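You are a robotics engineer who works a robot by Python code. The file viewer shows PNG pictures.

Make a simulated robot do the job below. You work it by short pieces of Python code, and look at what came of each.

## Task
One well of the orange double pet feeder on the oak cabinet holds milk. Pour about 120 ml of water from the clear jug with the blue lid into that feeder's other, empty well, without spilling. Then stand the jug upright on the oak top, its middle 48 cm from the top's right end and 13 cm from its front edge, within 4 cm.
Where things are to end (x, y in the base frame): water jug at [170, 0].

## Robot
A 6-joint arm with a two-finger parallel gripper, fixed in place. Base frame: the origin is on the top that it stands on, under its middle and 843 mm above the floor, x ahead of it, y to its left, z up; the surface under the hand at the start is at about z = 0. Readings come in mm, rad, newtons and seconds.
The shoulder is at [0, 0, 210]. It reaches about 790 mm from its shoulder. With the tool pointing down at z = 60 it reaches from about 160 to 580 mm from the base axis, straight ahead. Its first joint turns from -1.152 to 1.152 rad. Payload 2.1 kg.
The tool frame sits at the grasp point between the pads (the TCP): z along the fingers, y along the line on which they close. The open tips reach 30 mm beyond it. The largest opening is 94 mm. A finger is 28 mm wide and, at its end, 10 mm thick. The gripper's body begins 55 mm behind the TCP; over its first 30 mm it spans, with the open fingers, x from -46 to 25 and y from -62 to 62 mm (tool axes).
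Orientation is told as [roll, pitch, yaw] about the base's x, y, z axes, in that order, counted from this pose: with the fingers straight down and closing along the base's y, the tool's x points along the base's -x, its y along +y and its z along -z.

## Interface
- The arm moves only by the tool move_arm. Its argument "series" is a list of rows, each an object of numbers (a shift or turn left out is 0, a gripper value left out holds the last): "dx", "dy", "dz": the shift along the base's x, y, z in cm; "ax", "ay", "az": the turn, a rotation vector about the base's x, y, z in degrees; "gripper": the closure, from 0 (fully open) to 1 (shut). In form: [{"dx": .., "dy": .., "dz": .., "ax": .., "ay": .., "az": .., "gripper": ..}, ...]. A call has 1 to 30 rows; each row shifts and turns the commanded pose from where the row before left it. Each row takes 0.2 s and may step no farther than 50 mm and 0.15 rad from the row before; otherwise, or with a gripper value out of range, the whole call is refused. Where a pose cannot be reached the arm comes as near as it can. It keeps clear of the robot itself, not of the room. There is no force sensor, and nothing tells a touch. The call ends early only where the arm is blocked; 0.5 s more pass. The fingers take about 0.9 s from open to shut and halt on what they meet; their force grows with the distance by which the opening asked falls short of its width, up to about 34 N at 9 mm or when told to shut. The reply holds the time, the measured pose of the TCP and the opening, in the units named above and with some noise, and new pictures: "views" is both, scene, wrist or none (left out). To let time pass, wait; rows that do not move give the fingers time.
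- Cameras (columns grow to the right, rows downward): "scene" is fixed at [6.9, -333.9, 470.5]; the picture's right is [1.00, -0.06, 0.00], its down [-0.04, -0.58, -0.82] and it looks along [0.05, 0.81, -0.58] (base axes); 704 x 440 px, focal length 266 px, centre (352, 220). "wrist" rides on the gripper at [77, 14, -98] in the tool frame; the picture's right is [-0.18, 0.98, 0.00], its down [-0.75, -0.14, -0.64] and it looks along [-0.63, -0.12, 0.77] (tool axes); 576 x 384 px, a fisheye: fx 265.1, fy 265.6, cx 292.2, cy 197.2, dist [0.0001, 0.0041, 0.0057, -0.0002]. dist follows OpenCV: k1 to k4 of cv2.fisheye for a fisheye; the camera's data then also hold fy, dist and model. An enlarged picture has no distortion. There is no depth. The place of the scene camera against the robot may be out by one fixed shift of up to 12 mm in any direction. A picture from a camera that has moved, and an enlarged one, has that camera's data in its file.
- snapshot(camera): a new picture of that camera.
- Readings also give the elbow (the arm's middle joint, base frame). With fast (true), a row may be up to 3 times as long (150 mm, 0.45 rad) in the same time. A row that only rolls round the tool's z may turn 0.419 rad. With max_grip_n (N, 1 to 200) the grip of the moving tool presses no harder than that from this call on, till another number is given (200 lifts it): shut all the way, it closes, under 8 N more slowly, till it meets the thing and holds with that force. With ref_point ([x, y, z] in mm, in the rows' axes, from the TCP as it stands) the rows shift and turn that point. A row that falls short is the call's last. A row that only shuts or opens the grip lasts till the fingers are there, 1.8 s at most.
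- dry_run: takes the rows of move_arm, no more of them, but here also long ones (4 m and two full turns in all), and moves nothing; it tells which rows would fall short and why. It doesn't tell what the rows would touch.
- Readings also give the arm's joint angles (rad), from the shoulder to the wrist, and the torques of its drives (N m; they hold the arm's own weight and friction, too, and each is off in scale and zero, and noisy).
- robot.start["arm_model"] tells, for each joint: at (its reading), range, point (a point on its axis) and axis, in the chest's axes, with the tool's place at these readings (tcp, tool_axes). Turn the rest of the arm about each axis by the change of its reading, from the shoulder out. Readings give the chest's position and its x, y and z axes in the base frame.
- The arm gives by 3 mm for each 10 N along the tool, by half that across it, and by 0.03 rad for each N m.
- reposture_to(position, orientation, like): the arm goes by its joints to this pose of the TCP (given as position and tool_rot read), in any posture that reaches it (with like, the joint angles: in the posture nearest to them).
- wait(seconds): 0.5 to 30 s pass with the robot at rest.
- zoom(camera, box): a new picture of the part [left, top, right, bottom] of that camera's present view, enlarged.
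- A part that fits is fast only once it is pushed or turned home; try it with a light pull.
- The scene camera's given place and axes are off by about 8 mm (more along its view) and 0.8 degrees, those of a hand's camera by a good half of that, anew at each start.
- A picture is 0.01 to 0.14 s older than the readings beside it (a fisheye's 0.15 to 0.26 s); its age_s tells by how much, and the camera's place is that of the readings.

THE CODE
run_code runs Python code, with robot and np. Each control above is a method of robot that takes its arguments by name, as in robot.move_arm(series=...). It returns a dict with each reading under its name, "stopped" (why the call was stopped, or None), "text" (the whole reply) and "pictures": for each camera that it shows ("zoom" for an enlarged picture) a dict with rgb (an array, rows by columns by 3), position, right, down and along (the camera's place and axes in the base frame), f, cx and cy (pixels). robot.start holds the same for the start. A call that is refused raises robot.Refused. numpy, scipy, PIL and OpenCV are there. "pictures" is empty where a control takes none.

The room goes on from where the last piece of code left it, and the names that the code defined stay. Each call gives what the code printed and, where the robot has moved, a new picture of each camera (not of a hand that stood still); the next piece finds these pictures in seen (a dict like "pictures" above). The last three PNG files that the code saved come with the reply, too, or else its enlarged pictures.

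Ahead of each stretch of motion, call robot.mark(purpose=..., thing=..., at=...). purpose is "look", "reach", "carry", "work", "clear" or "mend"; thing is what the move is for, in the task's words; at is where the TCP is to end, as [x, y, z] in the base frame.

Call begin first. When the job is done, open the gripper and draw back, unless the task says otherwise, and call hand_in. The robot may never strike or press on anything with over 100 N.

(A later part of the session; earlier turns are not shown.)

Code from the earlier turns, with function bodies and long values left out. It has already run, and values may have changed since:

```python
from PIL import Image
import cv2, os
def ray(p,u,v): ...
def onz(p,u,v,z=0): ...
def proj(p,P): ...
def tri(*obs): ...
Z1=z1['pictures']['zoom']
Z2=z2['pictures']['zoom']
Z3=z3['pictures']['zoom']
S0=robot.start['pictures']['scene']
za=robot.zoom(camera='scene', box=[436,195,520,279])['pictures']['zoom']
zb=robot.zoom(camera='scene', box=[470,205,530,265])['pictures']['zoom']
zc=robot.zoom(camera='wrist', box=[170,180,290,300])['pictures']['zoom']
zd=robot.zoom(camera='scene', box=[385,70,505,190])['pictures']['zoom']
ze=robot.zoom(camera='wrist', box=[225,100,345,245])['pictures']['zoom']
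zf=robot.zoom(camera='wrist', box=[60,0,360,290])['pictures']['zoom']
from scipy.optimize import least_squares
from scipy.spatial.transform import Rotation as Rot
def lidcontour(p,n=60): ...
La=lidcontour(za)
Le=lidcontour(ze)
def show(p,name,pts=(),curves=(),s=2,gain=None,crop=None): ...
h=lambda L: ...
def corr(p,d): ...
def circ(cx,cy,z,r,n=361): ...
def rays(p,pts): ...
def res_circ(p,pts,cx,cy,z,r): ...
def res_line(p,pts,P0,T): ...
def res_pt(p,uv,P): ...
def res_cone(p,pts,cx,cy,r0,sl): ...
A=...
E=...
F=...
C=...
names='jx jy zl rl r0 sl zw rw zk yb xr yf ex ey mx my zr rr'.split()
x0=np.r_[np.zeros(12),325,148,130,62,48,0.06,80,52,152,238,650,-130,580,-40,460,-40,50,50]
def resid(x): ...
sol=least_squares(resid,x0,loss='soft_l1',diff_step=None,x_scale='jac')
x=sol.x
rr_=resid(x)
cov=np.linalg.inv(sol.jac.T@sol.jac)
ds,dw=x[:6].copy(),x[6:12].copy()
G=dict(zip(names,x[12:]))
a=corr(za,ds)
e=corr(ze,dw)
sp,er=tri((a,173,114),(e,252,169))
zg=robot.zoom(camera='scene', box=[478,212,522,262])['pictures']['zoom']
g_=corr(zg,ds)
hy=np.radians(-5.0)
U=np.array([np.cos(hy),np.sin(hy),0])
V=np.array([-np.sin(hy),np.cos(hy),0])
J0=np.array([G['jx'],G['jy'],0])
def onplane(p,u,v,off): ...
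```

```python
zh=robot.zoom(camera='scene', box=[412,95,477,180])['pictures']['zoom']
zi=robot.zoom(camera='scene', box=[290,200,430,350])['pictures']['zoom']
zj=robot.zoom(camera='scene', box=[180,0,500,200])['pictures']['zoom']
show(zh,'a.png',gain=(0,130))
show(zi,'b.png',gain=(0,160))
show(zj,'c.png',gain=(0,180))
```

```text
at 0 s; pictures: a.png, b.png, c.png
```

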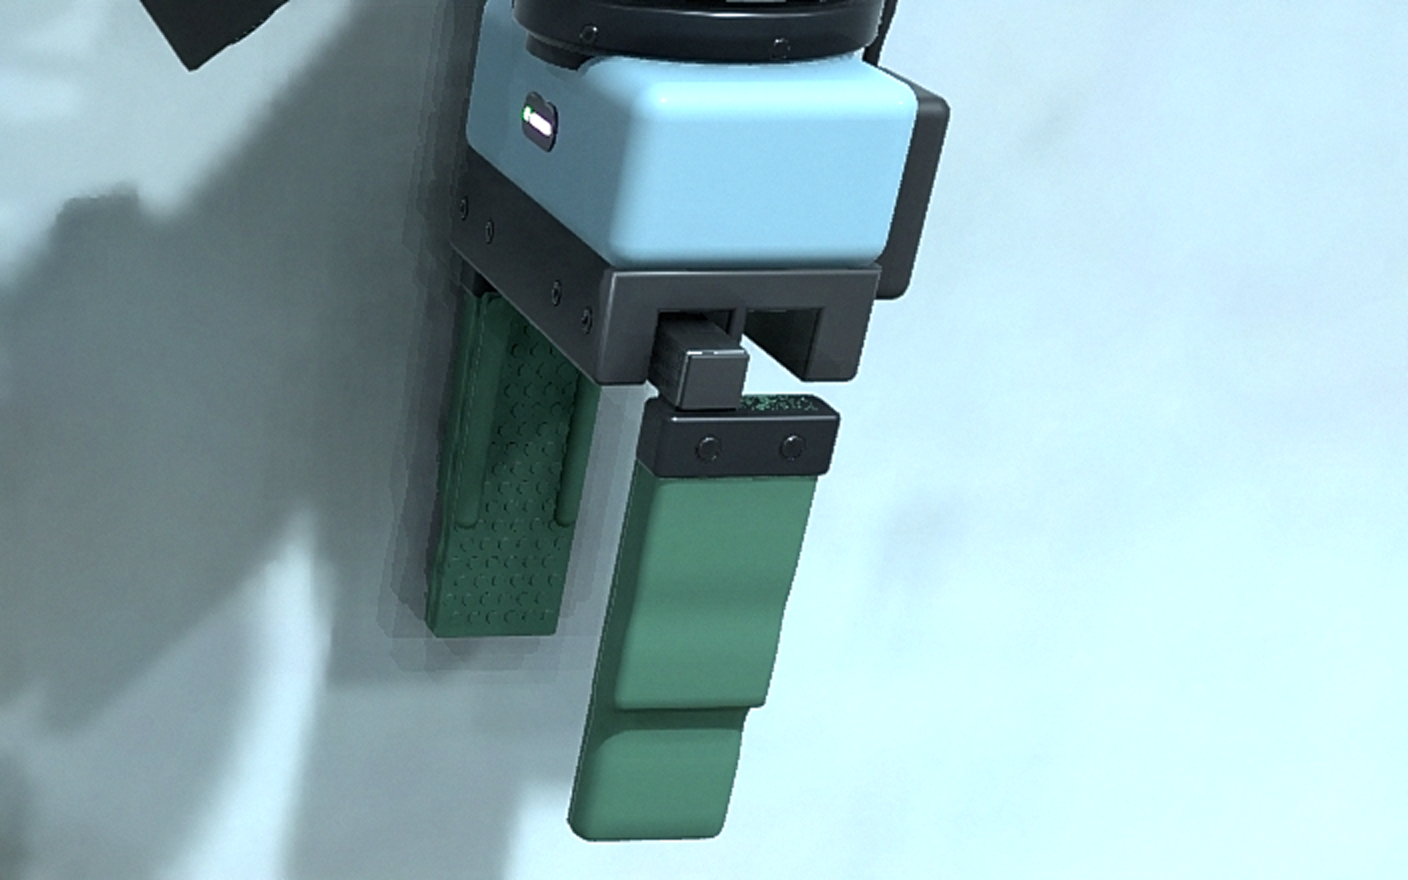

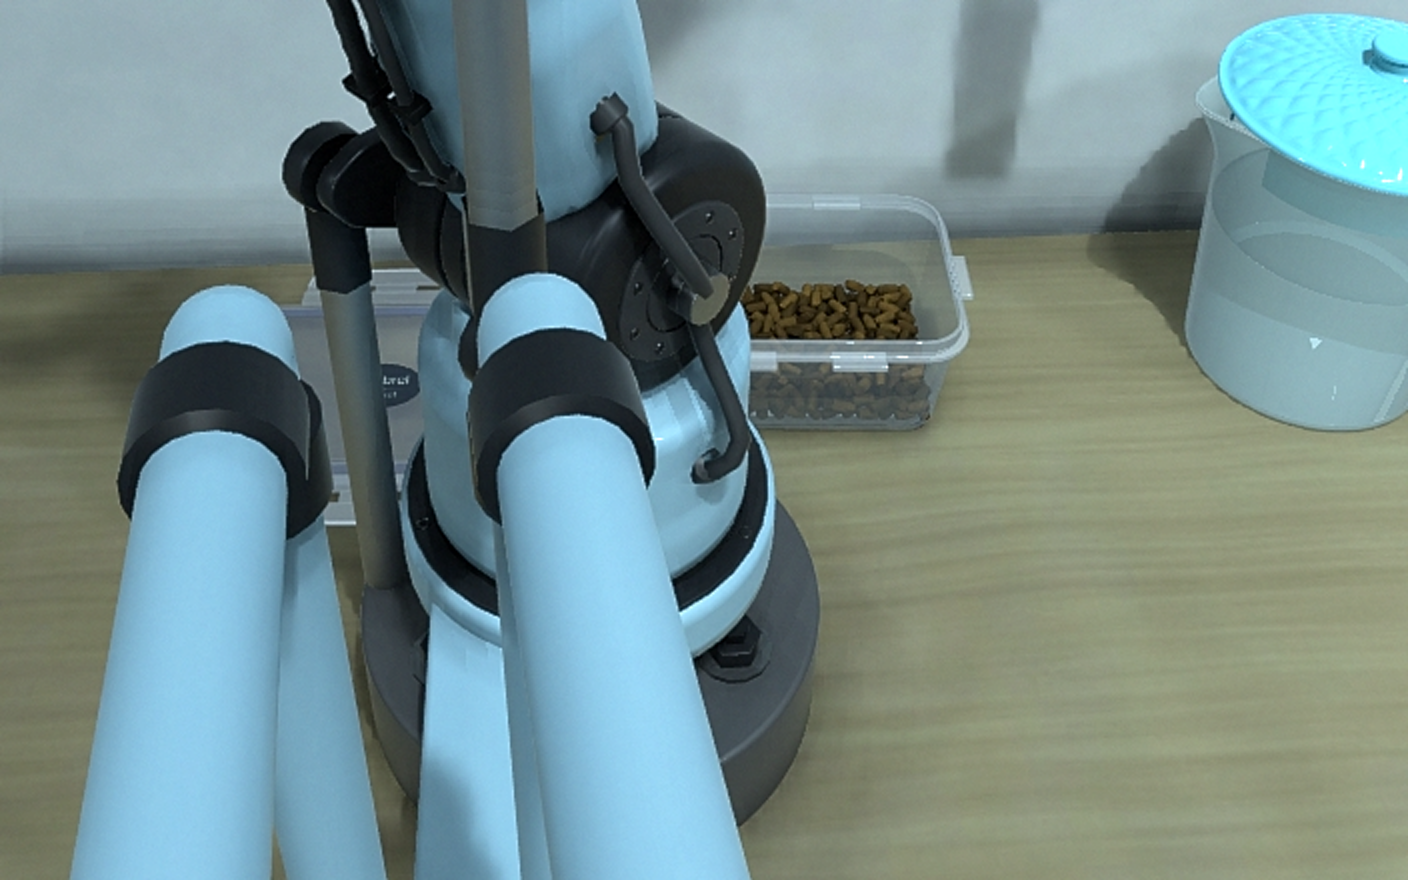

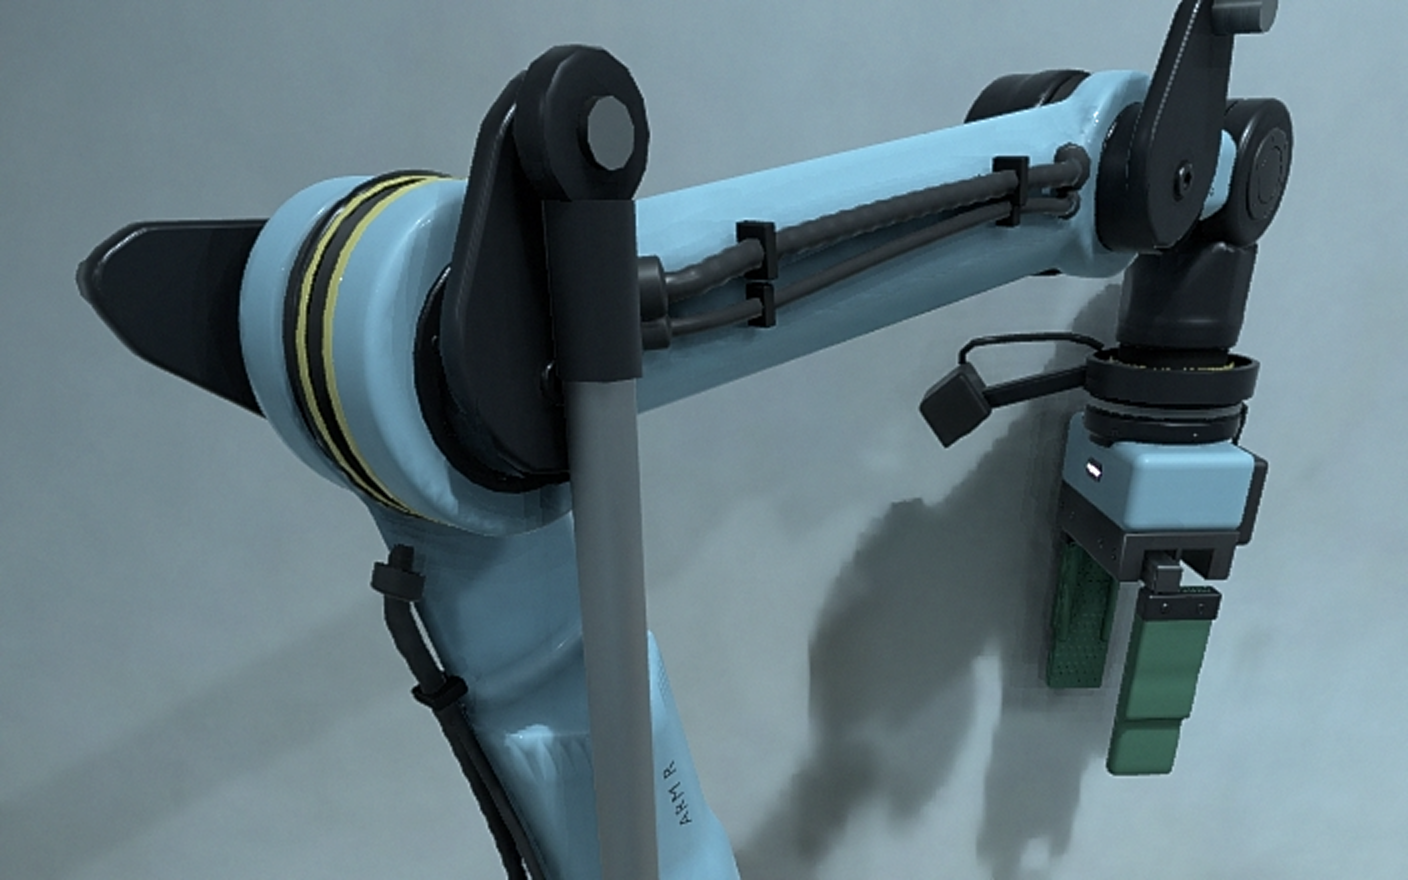

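```python
hh=corr(zh,ds)
def onx(p,u,v,X):
    o,d=ray(p,u,v);return o+d*(X-o[0])/d[0]
T0=np.array([204.6,183.1,285])
for nm,uv,X in (('rail near',(595,384),-25),('rail far',(451,243),-25),('rail top near',(606,268),-25),('rail top far',(468,148),-25),('tip near outer',(580,840),-14),('step outer',(615,708),-14),('tip inner',(568,820),-14),('far tip inner',(437,636),-14)):
    print(nm,(onx(hh,uv[0]/2,uv[1]/2,T0[0]+X)-T0).round(1))
print([ (onz(hh,u/2,v/2,340)-T0).round(1) for u,v in ((595,384),(855,379),(451,243))])
ii=corr(zi,ds)
print('base',[onz(ii,u/2,v/2,0).round(0) for u,v in ((740,825),(790,765),(810,710))],[onz(ii,u/2,v/2,35).round(0) for u,v in ((725,750),(800,670),(820,600),(780,505))])
print('box',[onz(ii,u/2,v/2,0).round(0) for u,v in ((760,430),(925,428))],[onz(ii,u/2,v/2,55).round(0) for u,v in ((760,360),(960,355),(930,200))])
f2=corr(Z2,ds)
print('tray',[onz(f2,u/2,v/2,14).round(0) for u,v in ((270,178),(180,212),(146,280),(190,400),(350,570),(550,668),(720,690),(880,630),(1150,668),(1270,635),(1293,570),(1230,450),(650,165))])
```

```text
rail near [-25.  -53.2  55.8]
rail far [-25.   38.2  55.7]
rail top near [-25.  -48.7  74. ]
rail top far [-25.   36.2  74.1]
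tip near outer [-14.  -58.5 -28.3]
step outer [-14.  -62.7   0.1]
tip inner [-14.  -50.8 -27.8]
far tip inner [-14.   42.4 -28.4]
[array([-24.1, -50.7,  55. ]), array([ 22.3, -50.3,  55. ]), array([-24.2,  40.9,  55. ])]
base [array([ 50., -56.,   0.]), array([ 69., -36.,   0.]), array([ 79., -15.,   0.])] [array([ 44., -51.,  35.]), array([ 72., -23.,  35.]), array([83.,  4., 35.]), array([75., 47., 35.])]
box [array([ 77., 118.,   0.]), array([146., 115.,   0.])] [array([ 73., 103.,  55.]), array([152., 101.,  55.]), array([160., 199.,  55.])]
tray [array([479.,  47.,  14.]), array([442.,  36.,  14.]), array([416.,  11.,  14.]), array([403., -29.,  14.]), array([413., -81.,  14.]), array([ 445., -109.,   14.]), array([ 483., -117.,   14.]), array([ 537., -105.,   14.]), array([ 595., -119.,   14.]), array([ 635., -112.,   14.]), array([660., -96.,  14.]), array([681., -62.,  14.]), array([605.,  45.,  14.])]
at 0 s; pictures: none, as the robot has not moved
```

```python
Zv=np.array([0,0,1.]);R0=np.diag([-1.,1,-1])
def Rz(d): return Rot.from_euler('z',d,degrees=True).as_matrix()
def toolR(alpha,psi):
    Vv=np.array([np.cos(np.radians(alpha)),np.sin(np.radians(alpha)),0]);c,s=np.cos(np.radians(psi)),np.sin(np.radians(psi))
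    z=c*Vv-s*Zv;xx=s*Vv+c*Zv;return np.stack([xx,np.cross(z,xx),z],1)
def jugR(alpha,theta):   # columns: U (to handle), V (tool heading), up ; theta = tilt toward the spout
    return Rz(alpha-90)@Rot.from_euler('y',-theta,degrees=True).as_matrix()
def grip(psi,z0,s=12,rb=94):
    Rt=toolR(90,psi);return Rt,np.array([rb,0,z0])-s*Rt[:,2]
LIP=np.array([-74,0,136.])
SH=np.array([0,0,210.])
def ik(p,R,prev=None):
    w=p-196*R[:,2];az=np.arctan2(w[1],w[0]);r=np.hypot(w[0],w[1]);zz=w[2]-210;d=np.hypot(r,zz)
    if d>599: return None
    el=np.arctan2(zz,r);a1=np.arccos((250**2+d*d-349.4**2)/(2*250*d))
    er=np.array([np.cos(az),np.sin(az),0]);et=np.array([-np.sin(az),np.cos(az),0])
    E_=SH+250*(np.cos(el+a1)*er+np.sin(el+a1)*Zv)
    v=w-E_;pf=np.arctan2(v[2],v@er)-np.radians(5.15)
    fx=np.cos(pf)*er+np.sin(pf)*Zv;fz=np.cross(fx,et)
    Rf=np.stack([fx,et,fz],1)
    M=Rf.T@R@np.array([[0,0,-1.],[0,1,0],[1,0,0]]).T.T
    # tool frame with x'=tool z, y'=tool y
    Tt=np.stack([R[:,2],R[:,1],np.cross(R[:,2],R[:,1])],1);M=Rf.T@Tt
    q=Rot.from_matrix(M).as_euler('XYX');c=[q,np.array([q[0]+np.pi,-q[1],q[2]+np.pi])]
    if prev is not None:
        c=[(k-prev+np.pi)%(2*np.pi)-np.pi+prev for k in c];q=min(c,key=lambda k:np.abs(k-prev).sum())
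    return dict(q1=-az,q2=np.pi/2-el-a1,d=d,E=E_,W=w,wr=q,fx=fx)
print(ik(T0,R0))
def segd(a0,a1,b0,b1):
    t=np.linspace(0,1,60)[:,None];P=b0+t*(b1-b0);u=a1-a0;s=np.clip((P-a0)@u/(u@u),0,1);return np.linalg.norm(P-a0-s[:,None]*u,axis=1).min()
CS=corr(S0,ds)['position'];WELL=np.array([G['ex'],G['ey'],G['zr']])
def pourpose(alpha,theta,psi,z0,lipz,back=25):
    Rj=jugR(alpha,theta);lip=np.r_[WELL[:2],lipz]+back*jugR(alpha,0)[:,0];o=lip-Rj@LIP
    Rt,pt=grip(psi,z0);return o+Rj@pt,Rj@Rt,o,Rj,lip
for psi in (10,20,25):
  Rt,pt=grip(psi,85)
  pts=np.array([[xx,-46,zz] for xx in np.linspace(-24,24,13) for zz in np.linspace(-110,-55,12)])@Rt.T+pt
  rad=np.where(pts[:,2]>132,63,50+0.06*pts[:,2]);cl=np.hypot(np.maximum(np.hypot(pts[:,0],pts[:,1])-rad,0),np.maximum(pts[:,2]-141,0)).min()
  print('psi',psi,'clearance',cl.round(1))
  for alpha in (-30,-15,0,10,20,30,40):
    for lipz in (85,):
        p,R,o,Rj,lip=pourpose(alpha,45,psi,85,lipz);k=ik(p,R)
        if k is None: print(alpha,'out');continue
        out=[]
        for tgt in (lip,WELL+[40,20,-25]):
            out.append([round(segd(CS,tgt,k['E']+25*Zv,k['W'])),round(segd(CS,tgt,k['W'],p-55*R[:,2]))])
        print(alpha,lipz,'tcp',p.round(0),'W',k['W'].round(0),'d',round(k['d']),'wr',np.degrees(k['wr']).round(0),out)
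```

```text
{'q1': np.float64(-0.7299996567228472), 'q2': np.float64(-0.2978416425138235), 'd': np.float64(385.78202394616574), 'E': array([-54.66928269, -48.92446559, 448.99302542]), 'W': array([204.6, 183.1, 481. ]), 'wr': array([0.        , 1.57264601, 0.72999966]), 'fx': array([0.74517336, 0.66686824, 0.00184968])}
psi 10 clearance 21.0
-30 85 tcp [ 503. -185.  169.] W [348. -68. 193.] d 355 wr [-144.   48.  -68.] [[99, 10], [87, 1]]
-15 85 tcp [ 545. -206.  169.] W [ 365. -133.  193.] d 389 wr [-177.   40.  -48.] [[47, 21], [30, 14]]
0 85 tcp [ 591. -215.  169.] W [ 398. -191.  193.] d 442 wr [149.  38. -23.] [[15, 45], [2, 50]]
10 85 tcp [ 622. -214.  169.] W [ 428. -224.  193.] d 483 wr [129.  41.  -7.] [[2, 78], [16, 90]]
20 85 tcp [ 653. -208.  169.] W [ 463. -252.  193.] d 527 wr [113.  45.   8.] [[6, 114], [22, 130]]
30 85 tcp [ 682. -197.  169.] W [ 503. -273.  193.] d 572 wr [98. 52. 23.] [[4, 148], [11, 166]]
40 out
psi 20 clearance 13.4
-30 85 tcp [ 505. -184.  171.] W [369. -51. 218.] d 372 wr [-123.   43.  -85.] [[102, 6], [95, 18]]
-15 85 tcp [ 546. -205.  171.] W [ 380. -111.  218.] d 396 wr [-154.   31.  -66.] [[46, 5], [35, 16]]
0 85 tcp [ 592. -214.  171.] W [ 407. -166.  218.] d 440 wr [162.  26. -33.] [[4, 13], [21, 30]]
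10 85 tcp [ 622. -213.  171.] W [ 433. -198.  218.] d 476 wr [134.  28.  -9.] [[17, 52], [33, 70]]
20 85 tcp [ 653. -207.  171.] W [ 463. -225.  218.] d 515 wr [112.  33.  10.] [[24, 89], [40, 109]]
30 85 tcp [ 681. -196.  171.] W [ 498. -247.  218.] d 556 wr [95. 41. 25.] [[22, 124], [37, 145]]
40 85 tcp [ 708. -180.  171.] W [ 536. -262.  218.] d 597 wr [79. 51. 43.] [[8, 156], [5, 179]]
psi 25 clearance 6.7
-30 85 tcp [ 505. -184.  171.] W [381. -44. 230.] d 384 wr [-112.   43.  -94.] [[106, 14], [101, 27]]
-15 85 tcp [ 547. -204.  171.] W [ 390. -102.  230.] d 404 wr [-139.   28.  -79.] [[53, 17], [47, 30]]
0 85 tcp [ 592. -213.  171.] W [ 414. -154.  230.] d 443 wr [174.  20. -43.] [[16, 16], [33, 35]]
10 85 tcp [ 623. -212.  171.] W [ 438. -185.  230.] d 476 wr [137.  21. -11.] [[27, 46], [44, 67]]
20 85 tcp [ 653. -206.  171.] W [ 466. -212.  230.] d 512 wr [110.  27.  12.] [[34, 81], [50, 103]]
30 85 tcp [ 681. -195.  171.] W [ 498. -233.  230.] d 550 wr [92. 35. 27.] [[33, 115], [48, 138]]
40 85 tcp [ 708. -179.  171.] W [ 534. -248.  230.] d 589 wr [77. 45. 42.] [[14, 146], [28, 170]]
at 0 s; pictures: none, as the robot has not moved
```

```python
from scipy.spatial.transform import Slerp
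PSI,Z0G,SB,RB,LEAN=22,87,12,94.5,3.0
Rg=Rot.from_euler('y',LEAN,degrees=True).as_matrix()@toolR(90,PSI)   # tool axes in the jug frame
pg=np.array([RB,0,Z0G])-SB*Rg[:,2]
cmd=[T0.copy(),R0.copy()]
def box(x0,x1,y0,y1,z0,z1,st=6):
    g=np.meshgrid(*[np.linspace(a,b,max(2,int(abs(b-a)/st)+1)) for a,b in((x0,x1),(y0,y1),(z0,z1))]);return np.stack([k.ravel() for k in g],1)
def gcloud(w):
    return np.vstack([box(-14,14,w/2,w/2+11,0,30,4),box(-14,14,-w/2-11,-w/2,0,30,4),box(-15,15,w/2,w/2+15,-55,0),box(-15,15,-w/2-15,-w/2,-55,0),box(-25,25,-47,47,-105,-55),box(-46,-25,-35,35,-105,-60),box(-40,40,-40,40,-230,-105,10),box(62,95,-2,30,-120,-85)])
def d_jug(P,o,Rj):
    Q=(P-o)@Rj;r=np.hypot(Q[:,0],Q[:,1]);z=Q[:,2]
    d1=np.hypot(np.maximum(r-(50+.06*np.clip(z,0,136)),0),np.maximum(z-136,0));d2=np.hypot(np.maximum(r-63,0),np.maximum(np.abs(z-138)-4,0));d3=np.hypot(np.maximum(r-40,0),np.maximum(z-150,0));d4=np.hypot(np.maximum(r-12,0),np.maximum(z-163,0))
    H=np.array([[58,121],[86,121],[95.5,110],[92.5,55],[86,45],[55,29]],float);dh=1e9
    for a_,b_ in zip(H[:-1],H[1:]):
        u=b_-a_;s=np.clip((Q[:,[0,2]]-a_)@u/(u@u),0,1);dd=np.linalg.norm(Q[:,[0,2]]-a_-s[:,None]*u,axis=1)
        dh=np.minimum(dh,np.hypot(np.maximum(dd-4.5,0),np.maximum(np.abs(Q[:,1])-9,0)))
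    return min(d1.min(),d2.min(),d3.min(),d4.min()),dh.min()
def d_room(P):
    out={}
    out['table']=np.sqrt(np.maximum(P[:,0]-651,0)**2+np.maximum(-131-P[:,1],0)**2+np.maximum(P[:,2],0)**2).min()
    f=1e9
    for c in((G['ex'],G['ey']),(G['mx'],G['my'])):
        r=np.hypot(P[:,0]-c[0],P[:,1]-c[1]);z=P[:,2]
        f=min(f,np.hypot(np.maximum(r-(54+(52-np.clip(z,0,52))*.3),0),np.maximum(z-52,0)).min(),np.hypot(np.maximum(r-86,0),np.maximum(z-17,0)).min())
    out['feeder']=f;out['wall']=(240-P[:,1]).min()
    r=np.hypot(P[:,0],P[:,1]);out['base']=np.minimum(np.hypot(np.maximum(r-83,0),np.maximum(P[:,2]-37,0)),np.hypot(np.maximum(r-65,0),np.maximum(P[:,2]-260,0))).min()
    out['box']=np.sqrt(np.maximum(P[:,0]-168,0)**2+np.maximum(98-P[:,1],0)**2+np.maximum(P[:,2]-58,0)**2).min()
    return {k:int(v) for k,v in out.items()}
def mkrows(poses,grips=None,start=None):
    p0,Ra=start or cmd;rows=[]
    for i,(p,R) in enumerate(poses):
        d=(p-p0)/10;rv=np.degrees(Rot.from_matrix(R@Ra.T).as_rotvec())
        r=dict(zip(('dx','dy','dz','ax','ay','az'),[float(round(v,4)) for v in np.r_[d,rv]]))
        if grips is not None and grips[i] is not None: r['gripper']=float(grips[i])
        rows.append(r);p0,Ra=p,R
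    return rows
def stats(rows):
    return len(rows),max(10*np.linalg.norm([r['dx'],r['dy'],r['dz']]) for r in rows).round(1),max(np.radians(np.linalg.norm([r['ax'],r['ay'],r['az']])) for r in rows).round(3)
def measR(r):
    return Rot.from_euler('xyz',r['tool_rot']).as_matrix()@R0
def go(poses,grips=None,**kw):
    rows=mkrows(poses,grips);r=robot.move_arm(series=rows,**kw)
    cmd[0],cmd[1]=poses[-1][0].copy(),poses[-1][1].copy()
    print('stopped',r['stopped'],'t',r['clock'],'pos',r['position'],'err',(np.array(r['position'])-cmd[0]).round(1),'roterr',np.degrees(Rot.from_matrix(measR(r)@cmd[1].T).as_rotvec()).round(2),'w',r['width'],'\nq',r['joint angles'],'tq',r['joint torques'])
    return r
def ease(n,a=0.25):
    t=(np.arange(2000)+.5)/2000;v=np.minimum(1,np.minimum(t,1-t)/a);v=v*v*(3-2*v);s=np.r_[0,np.cumsum(v)];s/=s[-1]
    return np.interp(np.arange(1,n+1)/n,np.linspace(0,1,2001),s)
def bez(P,s):
    P=[np.array(p,float) for p in P]
    while len(P)>1: P=[a*(1-s)+b*s for a,b in zip(P[:-1],P[1:])]
    return P[0]
AL0=85.0
Rj0=jugR(AL0,0);pG=J0+Rj0@pg;RG=Rj0@Rg;pPre=pG-62*RG[:,2]
print('grasp',pG.round(1),'pre',pPre.round(1))
sl=Slerp([0,1],Rot.from_matrix([R0,RG]))
ss=ease(22,0.2)
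path1=[(bez([T0,[300,110,280],pPre-75*RG[:,2]+[0,0,15],pPre],s),sl(s).as_matrix()) for s in ss]
gr1=[round(0.66*min(1,s*1.3),3) for s in ss]
prev=ik(T0,R0)['wr']
for (p,R),g in zip(path1,gr1):
    k=ik(p,R,prev);prev=k['wr'];P=gcloud(94*(1-g))@R.T+p
    print(p.round(0),round(k['q1'],2),round(k['q2'],2),np.round(k['wr'],2),np.round(d_jug(P,J0,Rj0)),d_room(P))
P=gcloud(32)@RG.T+pG;print('at grasp',d_jug(P,J0,Rj0),d_room(P))
rows=mkrows(path1,gr1);print(stats(rows));print(robot.dry_run(series=rows)['text'])
```

```text
grasp [416.3 130.5  91.5] pre [412.5  73.1 114.7]
[205. 183. 285.] -0.72 -0.3 [0.   1.57 0.73] [120. 205.] {'table': 254, 'feeder': 326, 'wall': -4, 'base': 162, 'box': 198}
[210. 179. 285.] -0.69 -0.29 [0.02 1.57 0.72] [118. 202.] {'table': 253, 'feeder': 322, 'wall': 0, 'base': 163, 'box': 197}
[220. 171. 283.] -0.61 -0.28 [0.07 1.57 0.69] [114. 195.] {'table': 250, 'feeder': 313, 'wall': 7, 'base': 166, 'box': 196}
[234. 160. 280.] -0.51 -0.25 [0.13 1.57 0.66] [106. 184.] {'table': 244, 'feeder': 300, 'wall': 21, 'base': 171, 'box': 193}
[251. 147. 275.] -0.39 -0.2 [0.2  1.57 0.62] [ 98. 168.] {'table': 236, 'feeder': 284, 'wall': 35, 'base': 178, 'box': 190}
[267. 133. 267.] -0.29 -0.15 [0.27 1.57 0.59] [ 84. 149.] {'table': 227, 'feeder': 268, 'wall': 50, 'base': 186, 'box': 187}
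[283. 120. 259.] -0.19 -0.09 [0.33 1.57 0.58] [ 71. 132.] {'table': 217, 'feeder': 251, 'wall': 64, 'base': 196, 'box': 184}
[299. 107. 249.] -0.11 -0.02 [0.39 1.57 0.56] [ 61. 114.] {'table': 206, 'feeder': 234, 'wall': 78, 'base': 206, 'box': 183}
[314.  96. 238.] -0.03 0.05 [0.45 1.58 0.56] [52. 97.] {'table': 195, 'feeder': 217, 'wall': 92, 'base': 218, 'box': 183}
[329.  85. 226.] 0.03 0.13 [0.51 1.58 0.57] [48. 83.] {'table': 184, 'feeder': 200, 'wall': 104, 'base': 230, 'box': 184}
[343.  75. 214.] 0.09 0.21 [0.56 1.58 0.58] [40. 72.] {'table': 173, 'feeder': 182, 'wall': 116, 'base': 241, 'box': 186}
[356.  66. 201.] 0.14 0.28 [0.62 1.57 0.6 ] [34. 65.] {'table': 162, 'feeder': 166, 'wall': 127, 'base': 252, 'box': 190}
[368.  59. 189.] 0.18 0.35 [0.68 1.57 0.62] [29. 61.] {'table': 150, 'feeder': 148, 'wall': 136, 'base': 262, 'box': 195}
[378.  54. 176.] 0.21 0.42 [0.74 1.56 0.65] [25. 58.] {'table': 139, 'feeder': 131, 'wall': 143, 'base': 271, 'box': 201}
[388.  51. 164.] 0.24 0.48 [0.8  1.55 0.68] [21. 55.] {'table': 129, 'feeder': 114, 'wall': 148, 'base': 279, 'box': 207}
[396.  51. 152.] 0.26 0.53 [0.87 1.54 0.72] [21. 51.] {'table': 119, 'feeder': 97, 'wall': 151, 'base': 286, 'box': 213}
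[403.  52. 140.] 0.27 0.57 [0.94 1.52 0.75] [21. 48.] {'table': 110, 'feeder': 80, 'wall': 150, 'base': 292, 'box': 216}
[408.  57. 130.] 0.27 0.6 [1.01 1.49 0.78] [21. 43.] {'table': 102, 'feeder': 65, 'wall': 148, 'base': 296, 'box': 218}
[411.  64. 122.] 0.27 0.62 [1.08 1.47 0.81] [21. 37.] {'table': 96, 'feeder': 53, 'wall': 142, 'base': 292, 'box': 219}
[412.  70. 117.] 0.27 0.63 [1.13 1.45 0.82] [22. 31.] {'table': 91, 'feeder': 44, 'wall': 135, 'base': 289, 'box': 219}
[412.  73. 115.] 0.26 0.63 [1.16 1.44 0.83] [21. 27.] {'table': 89, 'feeder': 41, 'wall': 132, 'base': 288, 'box': 216}
[412.  73. 115.] 0.26 0.63 [1.16 1.43 0.83] [21. 27.] {'table': 89, 'feeder': 40, 'wall': 131, 'base': 288, 'box': 216}
at grasp (np.float64(8.32026636636651), np.float64(7.533896205771522)) {'table': 65, 'feeder': 35, 'wall': 74, 'base': 288, 'box': 200}
(22, np.float64(22.5), np.float64(0.112))
every row is in reach
at 0 s; pictures: scene, wrist
```

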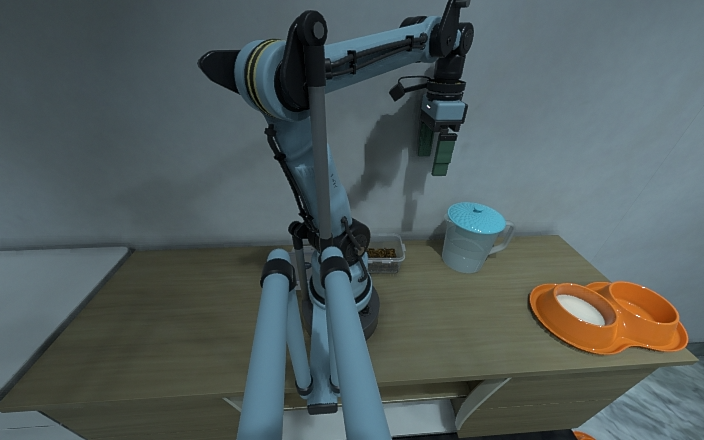

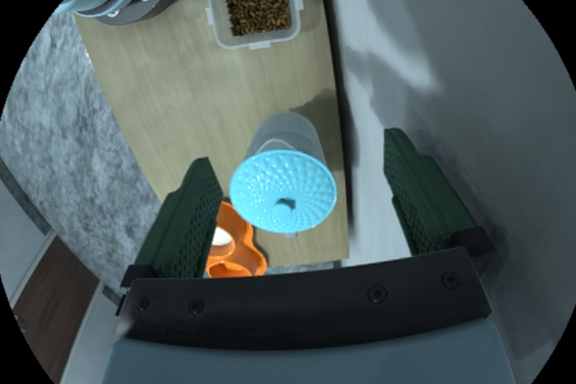

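```python
def tcp_from_jug(o,Rj): return o+Rj@pg,Rj@Rg
def jug_at_lip(alpha,theta,lipz,back=20):
    Rj=jugR(alpha,theta);lip=np.r_[WELL[:2],lipz]+back*jugR(alpha,0)[:,0];return lip-Rj@LIP,Rj
ALP=20
key=[(J0,Rj0),(J0+[0,0,85],Rj0),(np.array([480,20,90.]),jugR(55,0)),jug_at_lip(ALP,5,205),jug_at_lip(ALP,35,105),jug_at_lip(ALP,52,90),jug_at_lip(ALP,5,205),(np.array([400,-60,85.]),jugR(50,0)),(np.array([170,0,50.]),Rj0),(np.array([170,0,0.]),Rj0)]
poses=[path1[10],path1[-1]]+[tcp_from_jug(*k) for k in key]
poses.append((poses[-1][0]-70*RG[:,2],RG))
prev=ik(T0,R0)['wr']
for p,R in poses:
    k=ik(p,R,prev);prev=k['wr'];print(p.round(0),round(k['q1'],2),round(k['q2'],2),round(k['d']),np.round(k['wr'],2),d_room(gcloud(10)@R.T+p))
print(robot.dry_run(series=mkrows(poses))['text'])
```

```text
[343.  75. 214.] 0.09 0.21 422 [0.56 1.58 0.58] {'table': 178, 'feeder': 182, 'wall': 131, 'base': 241, 'box': 200}
[412.  73. 115.] 0.26 0.63 415 [1.16 1.43 0.83] {'table': 89, 'feeder': 40, 'wall': 132, 'base': 288, 'box': 216}
[416. 130.  91.] 0.13 0.67 410 [1.27 1.32 0.8 ] {'table': 66, 'feeder': 35, 'wall': 75, 'base': 288, 'box': 200}
[416. 130. 176.] 0.13 0.46 409 [1.23 1.39 1.  ] {'table': 151, 'feeder': 111, 'wall': 75, 'base': 297, 'box': 230}
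[551. -43. 181.] 0.41 0.75 492 [1.3  1.24 1.21] {'table': 156, 'feeder': 104, 'wall': 247, 'base': 377, 'box': 371}
[ 658. -221.  175.] 0.52 1.08 563 [1.34 0.81 1.46] {'table': 166, 'feeder': 157, 'wall': 429, 'base': 436, 'box': 472}
[ 655. -213.  165.] 0.47 0.95 528 [1.69 0.58 0.62] {'table': 153, 'feeder': 138, 'wall': 406, 'base': 408, 'box': 433}
[ 647. -190.  196.] 0.41 0.8 500 [2.01 0.5  0.07] {'table': 166, 'feeder': 141, 'wall': 358, 'base': 379, 'box': 397}
[ 658. -221.  175.] 0.52 1.08 563 [1.34 0.81 1.46] {'table': 166, 'feeder': 157, 'wall': 429, 'base': 436, 'box': 472}
[ 465. -129.  176.] 0.66 0.58 446 [1.26 1.34 1.07] {'table': 151, 'feeder': 102, 'wall': 333, 'base': 336, 'box': 350}
[263. -19. 141.] 0.67 0.26 322 [0.87 1.65 0.64] {'table': 116, 'feeder': 155, 'wall': 225, 'base': 157, 'box': 136}
[263. -19.  91.] 0.67 0.43 325 [0.87 1.55 0.53] {'table': 66, 'feeder': 121, 'wall': 225, 'base': 151, 'box': 122}
[259. -84. 118.] 0.82 0.46 363 [0.75 1.7  0.56] {'table': 92, 'feeder': 145, 'wall': 289, 'base': 177, 'box': 178}
would fall short: row 11, 12, 13 (row 11: joint 5 at its end (1 is at the shoulder); short by 50.0 mm and 0.14 rad; no clear posture reaches the last pose from here; it does with the tool turned by [-0.035, -0.192, -0.489] rad about the base axes)
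at 0 s; pictures: scene, wrist
```

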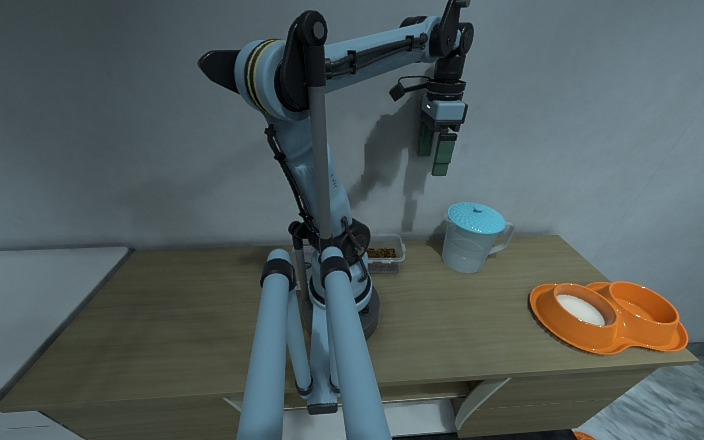

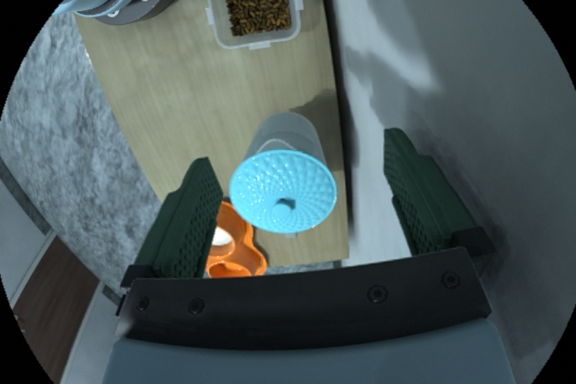

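```python
def ik(p,R,prev=None):
    w=p-196*R[:,2];az=np.arctan2(w[1],w[0]);r=np.hypot(w[0],w[1])-100;zz=w[2]-210;d=np.hypot(r,zz)
    if d>499.9: return None
    el=np.arctan2(zz,r);a1=np.arccos(d/500)
    er=np.array([np.cos(az),np.sin(az),0]);et=np.array([-np.sin(az),np.cos(az),0])
    E_=SH+250*(np.cos(el+a1)*er+np.sin(el+a1)*Zv)
    Rf=np.stack([er,et,Zv],1);Tt=np.stack([R[:,2],R[:,1],np.cross(R[:,2],R[:,1])],1)
    q=Rot.from_matrix(Rf.T@Tt).as_euler('XYX');c=[q,np.array([q[0]+np.pi,-q[1],q[2]+np.pi])]
    if prev is not None:
        c=[(k-prev+np.pi)%(2*np.pi)-np.pi+prev for k in c];q=min(c,key=lambda k:np.abs(k-prev).sum())
    return dict(q1=-az,q2=np.pi/2-el-a1,q4=np.pi/2-el+a1,d=d,E=E_,W=w,F=w-100*er,wr=q)
def qs(k): return np.round(np.r_[k['q1'],k['q2'],k['q4'],k['wr']],2)
print(qs(ik(T0,R0)))
pre=[path1[10],path1[-1],tcp_from_jug(J0,Rj0),tcp_from_jug(J0+[0,0,85],Rj0),tcp_from_jug(np.array([400,-60,85.]),jugR(50,0))]
for c in ((170,0),(178,6)):
  for al in (45,50,55,60,65):
    Rj=jugR(al,0);o=np.r_[c,0.]
    p,R=tcp_from_jug(o,Rj)
    ps=[tcp_from_jug(o+[30,0,60],Rj),(p,R),(p-38*R[:,2],R),(p-45*R[:,2]+40*Rj[:,0]+[0,0,40],R)]
    print(c,al,[qs(ik(*k)).tolist() for k in ps[1:3]],robot.dry_run(series=mkrows(pre+ps))['text'][:200])
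for alpha in (-20,-10,0,10,20,30):
    for lipz in (90,110):
        o,Rj=jug_at_lip(alpha,45,lipz);p,R=tcp_from_jug(o,Rj);k=ik(p,R);lip=o+Rj@LIP
        print(alpha,lipz,k['W'].round(0),qs(k),[[round(segd(CS,t,k['E'],k['F'])),round(segd(CS,t,k['F'],k['W'])),round(segd(CS,t,k['W'],p-55*R[:,2]))] for t in (lip,WELL+[40,20,-25])])
```

```text
[-0.73 -0.3   1.44  0.    1.57  0.73]
(170, 0) 45 [[1.11, 0.61, 3.19, 1.17, 1.89, 1.49], [1.24, 0.51, 3.05, 1.14, 2.01, 1.44]] would fall short: row 7, 8, 9 (row 7: joint 3 at its end (1 is at the shoulder); short by 40.0 mm and 0.0 rad; no clear posture reaches the last pose from here; it does with the tool turned by [-0.192
(170, 0) 50 [[1.05, 0.61, 3.14, 1.16, 1.91, 1.48], [1.18, 0.52, 3.01, 1.14, 2.03, 1.43]] would fall short: row 7, 8, 9 (row 7: joint 3 at its end (1 is at the shoulder); short by 36.0 mm and 0.0 rad; no clear posture reaches the last pose from here; it does with the tool turned by [-0.192
(170, 0) 55 [[0.99, 0.61, 3.09, 1.16, 1.94, 1.47], [1.11, 0.54, 2.96, 1.14, 2.05, 1.42]] would fall short: row 7, 8, 9 (row 7: joint 3 at its end (1 is at the shoulder); short by 30.0 mm and 0.0 rad; another posture of the arm reaches the last pose)
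(170, 0) 60 [[0.94, 0.62, 3.05, 1.15, 1.97, 1.46], [1.05, 0.55, 2.92, 1.13, 2.07, 1.4]] would fall short: row 7, 8, 9 (row 7: joint 3 at its end (1 is at the shoulder); short by 24.0 mm and 0.0 rad; no clear posture reaches the last pose from here; it does with the tool turned by [0.122,
(170, 0) 65 [[0.88, 0.63, 3.01, 1.15, 2.0, 1.44], [0.99, 0.57, 2.89, 1.12, 2.1, 1.39]] would fall short: row 7, 8, 9 (row 7: joint 3, 5 at its end (1 is at the shoulder); short by 18.0 mm and 0.0 rad; no clear posture reaches the last pose from here; it does with the tool turned by [0.1
(178, 6) 45 [[1.06, 0.61, 3.2, 1.17, 1.85, 1.51], [1.2, 0.51, 3.06, 1.15, 1.98, 1.45]] would fall short: row 7, 8, 9 (row 7: joint 3 at its end (1 is at the shoulder); short by 41.0 mm and 0.0 rad; no clear posture reaches the last pose from here; it does with the tool turned by [-0.192
(178, 6) 50 [[1.01, 0.61, 3.14, 1.17, 1.88, 1.5], [1.14, 0.52, 3.01, 1.15, 2.0, 1.44]] would fall short: row 7, 8 (row 7: joint 3 at its end (1 is at the shoulder); short by 36.0 mm and 0.0 rad; another posture of the arm reaches the last pose)
(178, 6) 55 [[0.95, 0.61, 3.09, 1.16, 1.91, 1.49], [1.08, 0.53, 2.97, 1.14, 2.02, 1.43]] would fall short: row 7, 8 (row 7: joint 3 at its end (1 is at the shoulder); short by 30.0 mm and 0.0 rad; another posture of the arm reaches the last pose)
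(178, 6) 60 [[0.9, 0.62, 3.05, 1.16, 1.94, 1.47], [1.01, 0.55, 2.93, 1.14, 2.04, 1.42]] would fall short: row 7, 8 (row 7: joint 3 at its end (1 is at the shoulder); short by 23.0 mm and 0.0 rad; another posture of the arm reaches the last pose)
(178, 6) 65 [[0.85, 0.63, 3.0, 1.15, 1.97, 1.46], [0.96, 0.57, 2.89, 1.13, 2.07, 1.41]] would fall short: row 7, 8, 9 (row 7: joint 3 at its end (1 is at the shoulder); short by 16.0 mm and 0.0 rad; no clear posture reaches the last pose from here; it does with the tool turned by [0.122,
-20 90 [380. -85. 232.] [ 0.22  0.54  2.45 -0.92  0.48 -2.93] [[131, 68, 15], [121, 64, 31]]
-20 110 [380. -85. 252.] [ 0.22  0.48  2.37 -0.92  0.48 -2.93] [[129, 69, 20], [120, 74, 48]]
-10 90 [ 392. -123.  232.] [ 0.3   0.6   2.4  -0.43  0.31  2.82] [[100, 30, 13], [88, 32, 29]]
-10 110 [ 392. -123.  252.] [ 0.3   0.54  2.33 -0.43  0.31  2.82] [[98, 33, 19], [87, 47, 45]]
0 90 [ 410. -158.  232.] [0.37 0.68 2.33 0.35 0.3  2.01] [[67, 5, 14], [53, 15, 35]]
0 110 [ 410. -158.  252.] [0.37 0.63 2.26 0.35 0.3  2.01] [[65, 10, 19], [52, 30, 49]]
10 90 [ 434. -190.  232.] [0.41 0.79 2.24 0.83 0.43 1.49] [[34, 8, 50], [16, 3, 69]]
10 110 [ 434. -190.  252.] [0.41 0.74 2.18 0.83 0.43 1.49] [[30, 2, 52], [21, 18, 78]]
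20 90 [ 463. -217.  232.] [0.44 0.91 2.12 1.05 0.59 1.25] [[10, 15, 87], [9, 21, 106]]
20 110 [ 463. -217.  252.] [0.44 0.87 2.06 1.05 0.59 1.25] [[4, 10, 88], [25, 30, 113]]
30 90 [ 497. -239.  232.] [0.45 1.08 1.97 1.15 0.75 1.11] [[2, 41, 122], [18, 56, 142]]
30 110 [ 497. -239.  252.] [0.45 1.04 1.91 1.15 0.75 1.11] [[4, 41, 123], [31, 63, 148]]
at 0 s; pictures: scene, wrist
```

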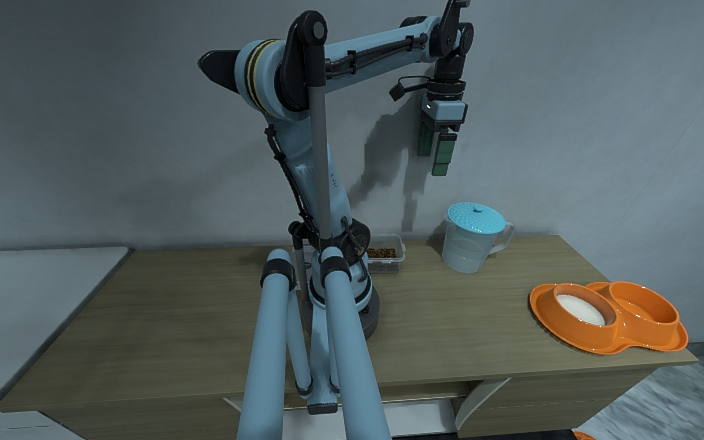

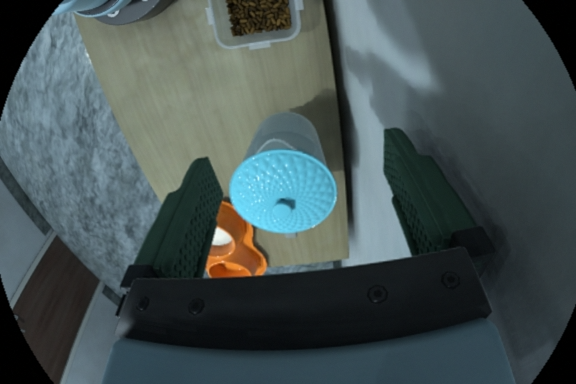

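```python
def setgrip(psi,z0,s):
    global Rg,pg
    Rg=Rot.from_euler('y',LEAN,degrees=True).as_matrix()@toolR(90,psi);pg=np.array([RB,0,z0])-s*Rg[:,2]
def gcloud(w):
    return np.vstack([box(-14,14,w/2,w/2+11,0,30,3),box(-14,14,-w/2-11,-w/2,0,30,3),box(-15,15,w/2,w/2+15,-55,0,3),box(-15,15,-w/2-15,-w/2,-55,0,3),box(-24,24,-46,46,-105,-55,4),box(-46,-25,-35,35,-105,-60),box(-40,40,-40,40,-230,-105,10),box(62,95,-2,30,-120,-85)])
for psi,z0,s in ((27,87,15),(30,87,16),(30,87,18),(33,87,18)):
    setgrip(psi,z0,s);print(psi,z0,s,'clear',np.round(d_jug(gcloud(32)@Rg.T+pg,np.zeros(3),np.eye(3)),1))
    for c in ((170,0),(180,0)):
        for al in (58,62,66,70):
            Rj=jugR(al,0);p,R=tcp_from_jug(np.r_[c,0.],Rj)
            print('  ',c,al,qs(ik(p,R)),qs(ik(p-30*R[:,2],R)))
setgrip(30,87,17)
def hull(im,cam,P,col):
    q=proj(cam,P);cv2.fillConvexPoly(im,cv2.convexHull(np.round(q).astype(np.int32)),col)
sph=np.array([[np.cos(a)*np.cos(b),np.sin(a)*np.cos(b),np.sin(b)] for a in np.linspace(0,6.28,16) for b in np.linspace(-1.57,1.57,9)])
s0=corr(S0,ds);tiles=[]
for lipz in (95,115):
  row=[]
  for alpha in (-25,-12,0,15,30):
    o,Rj=jug_at_lip(alpha,44,lipz);p,R=tcp_from_jug(o,Rj);k=ik(p,R)
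    cam=dict(s0);cam['f']=266*2;cam['cx']=(352-560)*2;cam['cy']=(220-200)*2
    im=cv2.resize(S0['rgb'][200:380,560:704],None,fx=2,fy=2).copy()
    lip=o+Rj@LIP;q=proj(cam,[lip,np.r_[WELL[:2],10]]);cv2.line(im,tuple(q[0].astype(int)),tuple(q[1].astype(int)),(0,0,255),2)
    hull(im,cam,circ(0,0,138,63,40)@Rj.T+o,(90,200,220))
    ov=im.copy();hull(ov,cam,np.vstack([circ(0,0,136,58,40),circ(0,0,0,50,40)])@Rj.T+o,(200,200,200));im=(im*.6+ov*.4).astype(np.uint8)
    hull(im,cam,np.vstack([k['E']+42*sph,k['F']+32*sph]),(60,60,90));hull(im,cam,np.vstack([k['F']+32*sph,k['W']+30*sph]),(40,40,40))
    hull(im,cam,np.vstack([circ(0,0,-200,27,20),circ(0,0,-135,27,20)])@R.T+p,(50,50,50));hull(im,cam,np.vstack([circ(0,0,-135,38,20),circ(0,0,-105,36,20)])@R.T+p,(70,70,70))
    hull(im,cam,box(-35,24,-46,46,-105,-55,50)@R.T+p,(90,120,150))
    cv2.putText(im,f'{alpha} {lipz}',(5,20),0,.6,(255,255,255),1);row.append(im)
  tiles.append(np.hstack(row))
Image.fromarray(np.vstack(tiles)).save('a.png')
```

```text
27 87 15 clear [8.4 5.8]
   (170, 0) 58 [0.94 0.5  2.97 1.06 1.93 1.44] [1.03 0.44 2.86 1.05 2.01 1.39]
   (170, 0) 62 [0.9  0.51 2.94 1.06 1.96 1.42] [0.98 0.45 2.84 1.04 2.03 1.38]
   (170, 0) 66 [0.86 0.52 2.92 1.05 1.98 1.41] [0.94 0.47 2.81 1.03 2.05 1.36]
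   (170, 0) 70 [0.81 0.54 2.89 1.05 2.   1.39] [0.89 0.49 2.79 1.03 2.07 1.35]
   (180, 0) 58 [0.91 0.51 2.95 1.07 1.91 1.45] [1.   0.44 2.85 1.05 1.98 1.4 ]
   (180, 0) 62 [0.87 0.52 2.92 1.06 1.93 1.44] [0.95 0.46 2.82 1.05 2.01 1.39]
   (180, 0) 66 [0.83 0.53 2.9  1.06 1.96 1.42] [0.91 0.48 2.8  1.04 2.03 1.38]
   (180, 0) 70 [0.79 0.55 2.87 1.05 1.98 1.41] [0.87 0.5  2.77 1.03 2.05 1.36]
30 87 16 clear [8.4 4.7]
   (170, 0) 58 [0.92 0.44 2.92 1.01 1.91 1.43] [1.01 0.37 2.8  0.99 1.99 1.37]
   (170, 0) 62 [0.88 0.45 2.89 1.01 1.93 1.41] [0.97 0.39 2.78 0.99 2.01 1.36]
   (170, 0) 66 [0.84 0.46 2.87 1.   1.96 1.39] [0.92 0.41 2.76 0.98 2.03 1.35]
   (170, 0) 70 [0.8  0.48 2.84 0.99 1.98 1.38] [0.88 0.43 2.74 0.97 2.05 1.33]
   (180, 0) 58 [0.89 0.45 2.9  1.02 1.89 1.44] [0.98 0.38 2.79 1.   1.96 1.39]
   (180, 0) 62 [0.85 0.46 2.87 1.01 1.91 1.43] [0.94 0.4  2.77 0.99 1.98 1.38]
   (180, 0) 66 [0.81 0.48 2.85 1.01 1.94 1.41] [0.89 0.42 2.74 0.99 2.   1.36]
   (180, 0) 70 [0.77 0.49 2.83 1.   1.96 1.39] [0.85 0.44 2.72 0.98 2.03 1.35]
30 87 18 clear [8.6 4.7]
   (170, 0) 58 [0.93 0.43 2.91 1.01 1.92 1.42] [1.02 0.36 2.79 0.99 1.99 1.37]
   (170, 0) 62 [0.89 0.45 2.88 1.01 1.94 1.41] [0.97 0.38 2.77 0.99 2.01 1.36]
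   (170, 0) 66 [0.85 0.46 2.86 1.   1.96 1.39] [0.93 0.4  2.75 0.98 2.03 1.34]
   (170, 0) 70 [0.8  0.47 2.84 0.99 1.99 1.37] [0.88 0.42 2.73 0.97 2.05 1.33]
   (180, 0) 58 [0.9  0.44 2.89 1.02 1.89 1.44] [0.99 0.37 2.78 1.   1.96 1.39]
   (180, 0) 62 [0.86 0.46 2.87 1.01 1.92 1.42] [0.94 0.39 2.76 0.99 1.99 1.37]
   (180, 0) 66 [0.82 0.47 2.84 1.01 1.94 1.41] [0.9  0.42 2.74 0.99 2.01 1.36]
   (180, 0) 70 [0.78 0.49 2.82 1.   1.97 1.39] [0.86 0.44 2.72 0.98 2.03 1.34]
33 87 18 clear [8.4 3.8]
   (170, 0) 58 [0.91 0.37 2.86 0.96 1.89 1.42] [0.99 0.29 2.74 0.94 1.96 1.36]
   (170, 0) 62 [0.87 0.39 2.83 0.96 1.91 1.4 ] [0.95 0.32 2.72 0.94 1.98 1.35]
   (170, 0) 66 [0.83 0.4  2.81 0.95 1.94 1.38] [0.9  0.34 2.7  0.93 2.   1.33]
   (170, 0) 70 [0.79 0.42 2.79 0.94 1.96 1.36] [0.86 0.36 2.68 0.92 2.02 1.31]
   (180, 0) 58 [0.88 0.38 2.84 0.97 1.87 1.43] [0.96 0.31 2.73 0.95 1.94 1.38]
   (180, 0) 62 [0.84 0.4  2.82 0.96 1.89 1.42] [0.92 0.33 2.71 0.94 1.96 1.37]
   (180, 0) 66 [0.8  0.42 2.8  0.95 1.92 1.4 ] [0.88 0.36 2.69 0.94 1.98 1.35]
   (180, 0) 70 [0.76 0.43 2.78 0.95 1.94 1.38] [0.84 0.38 2.67 0.93 2.   1.33]
at 0 s; pictures: a.png
```

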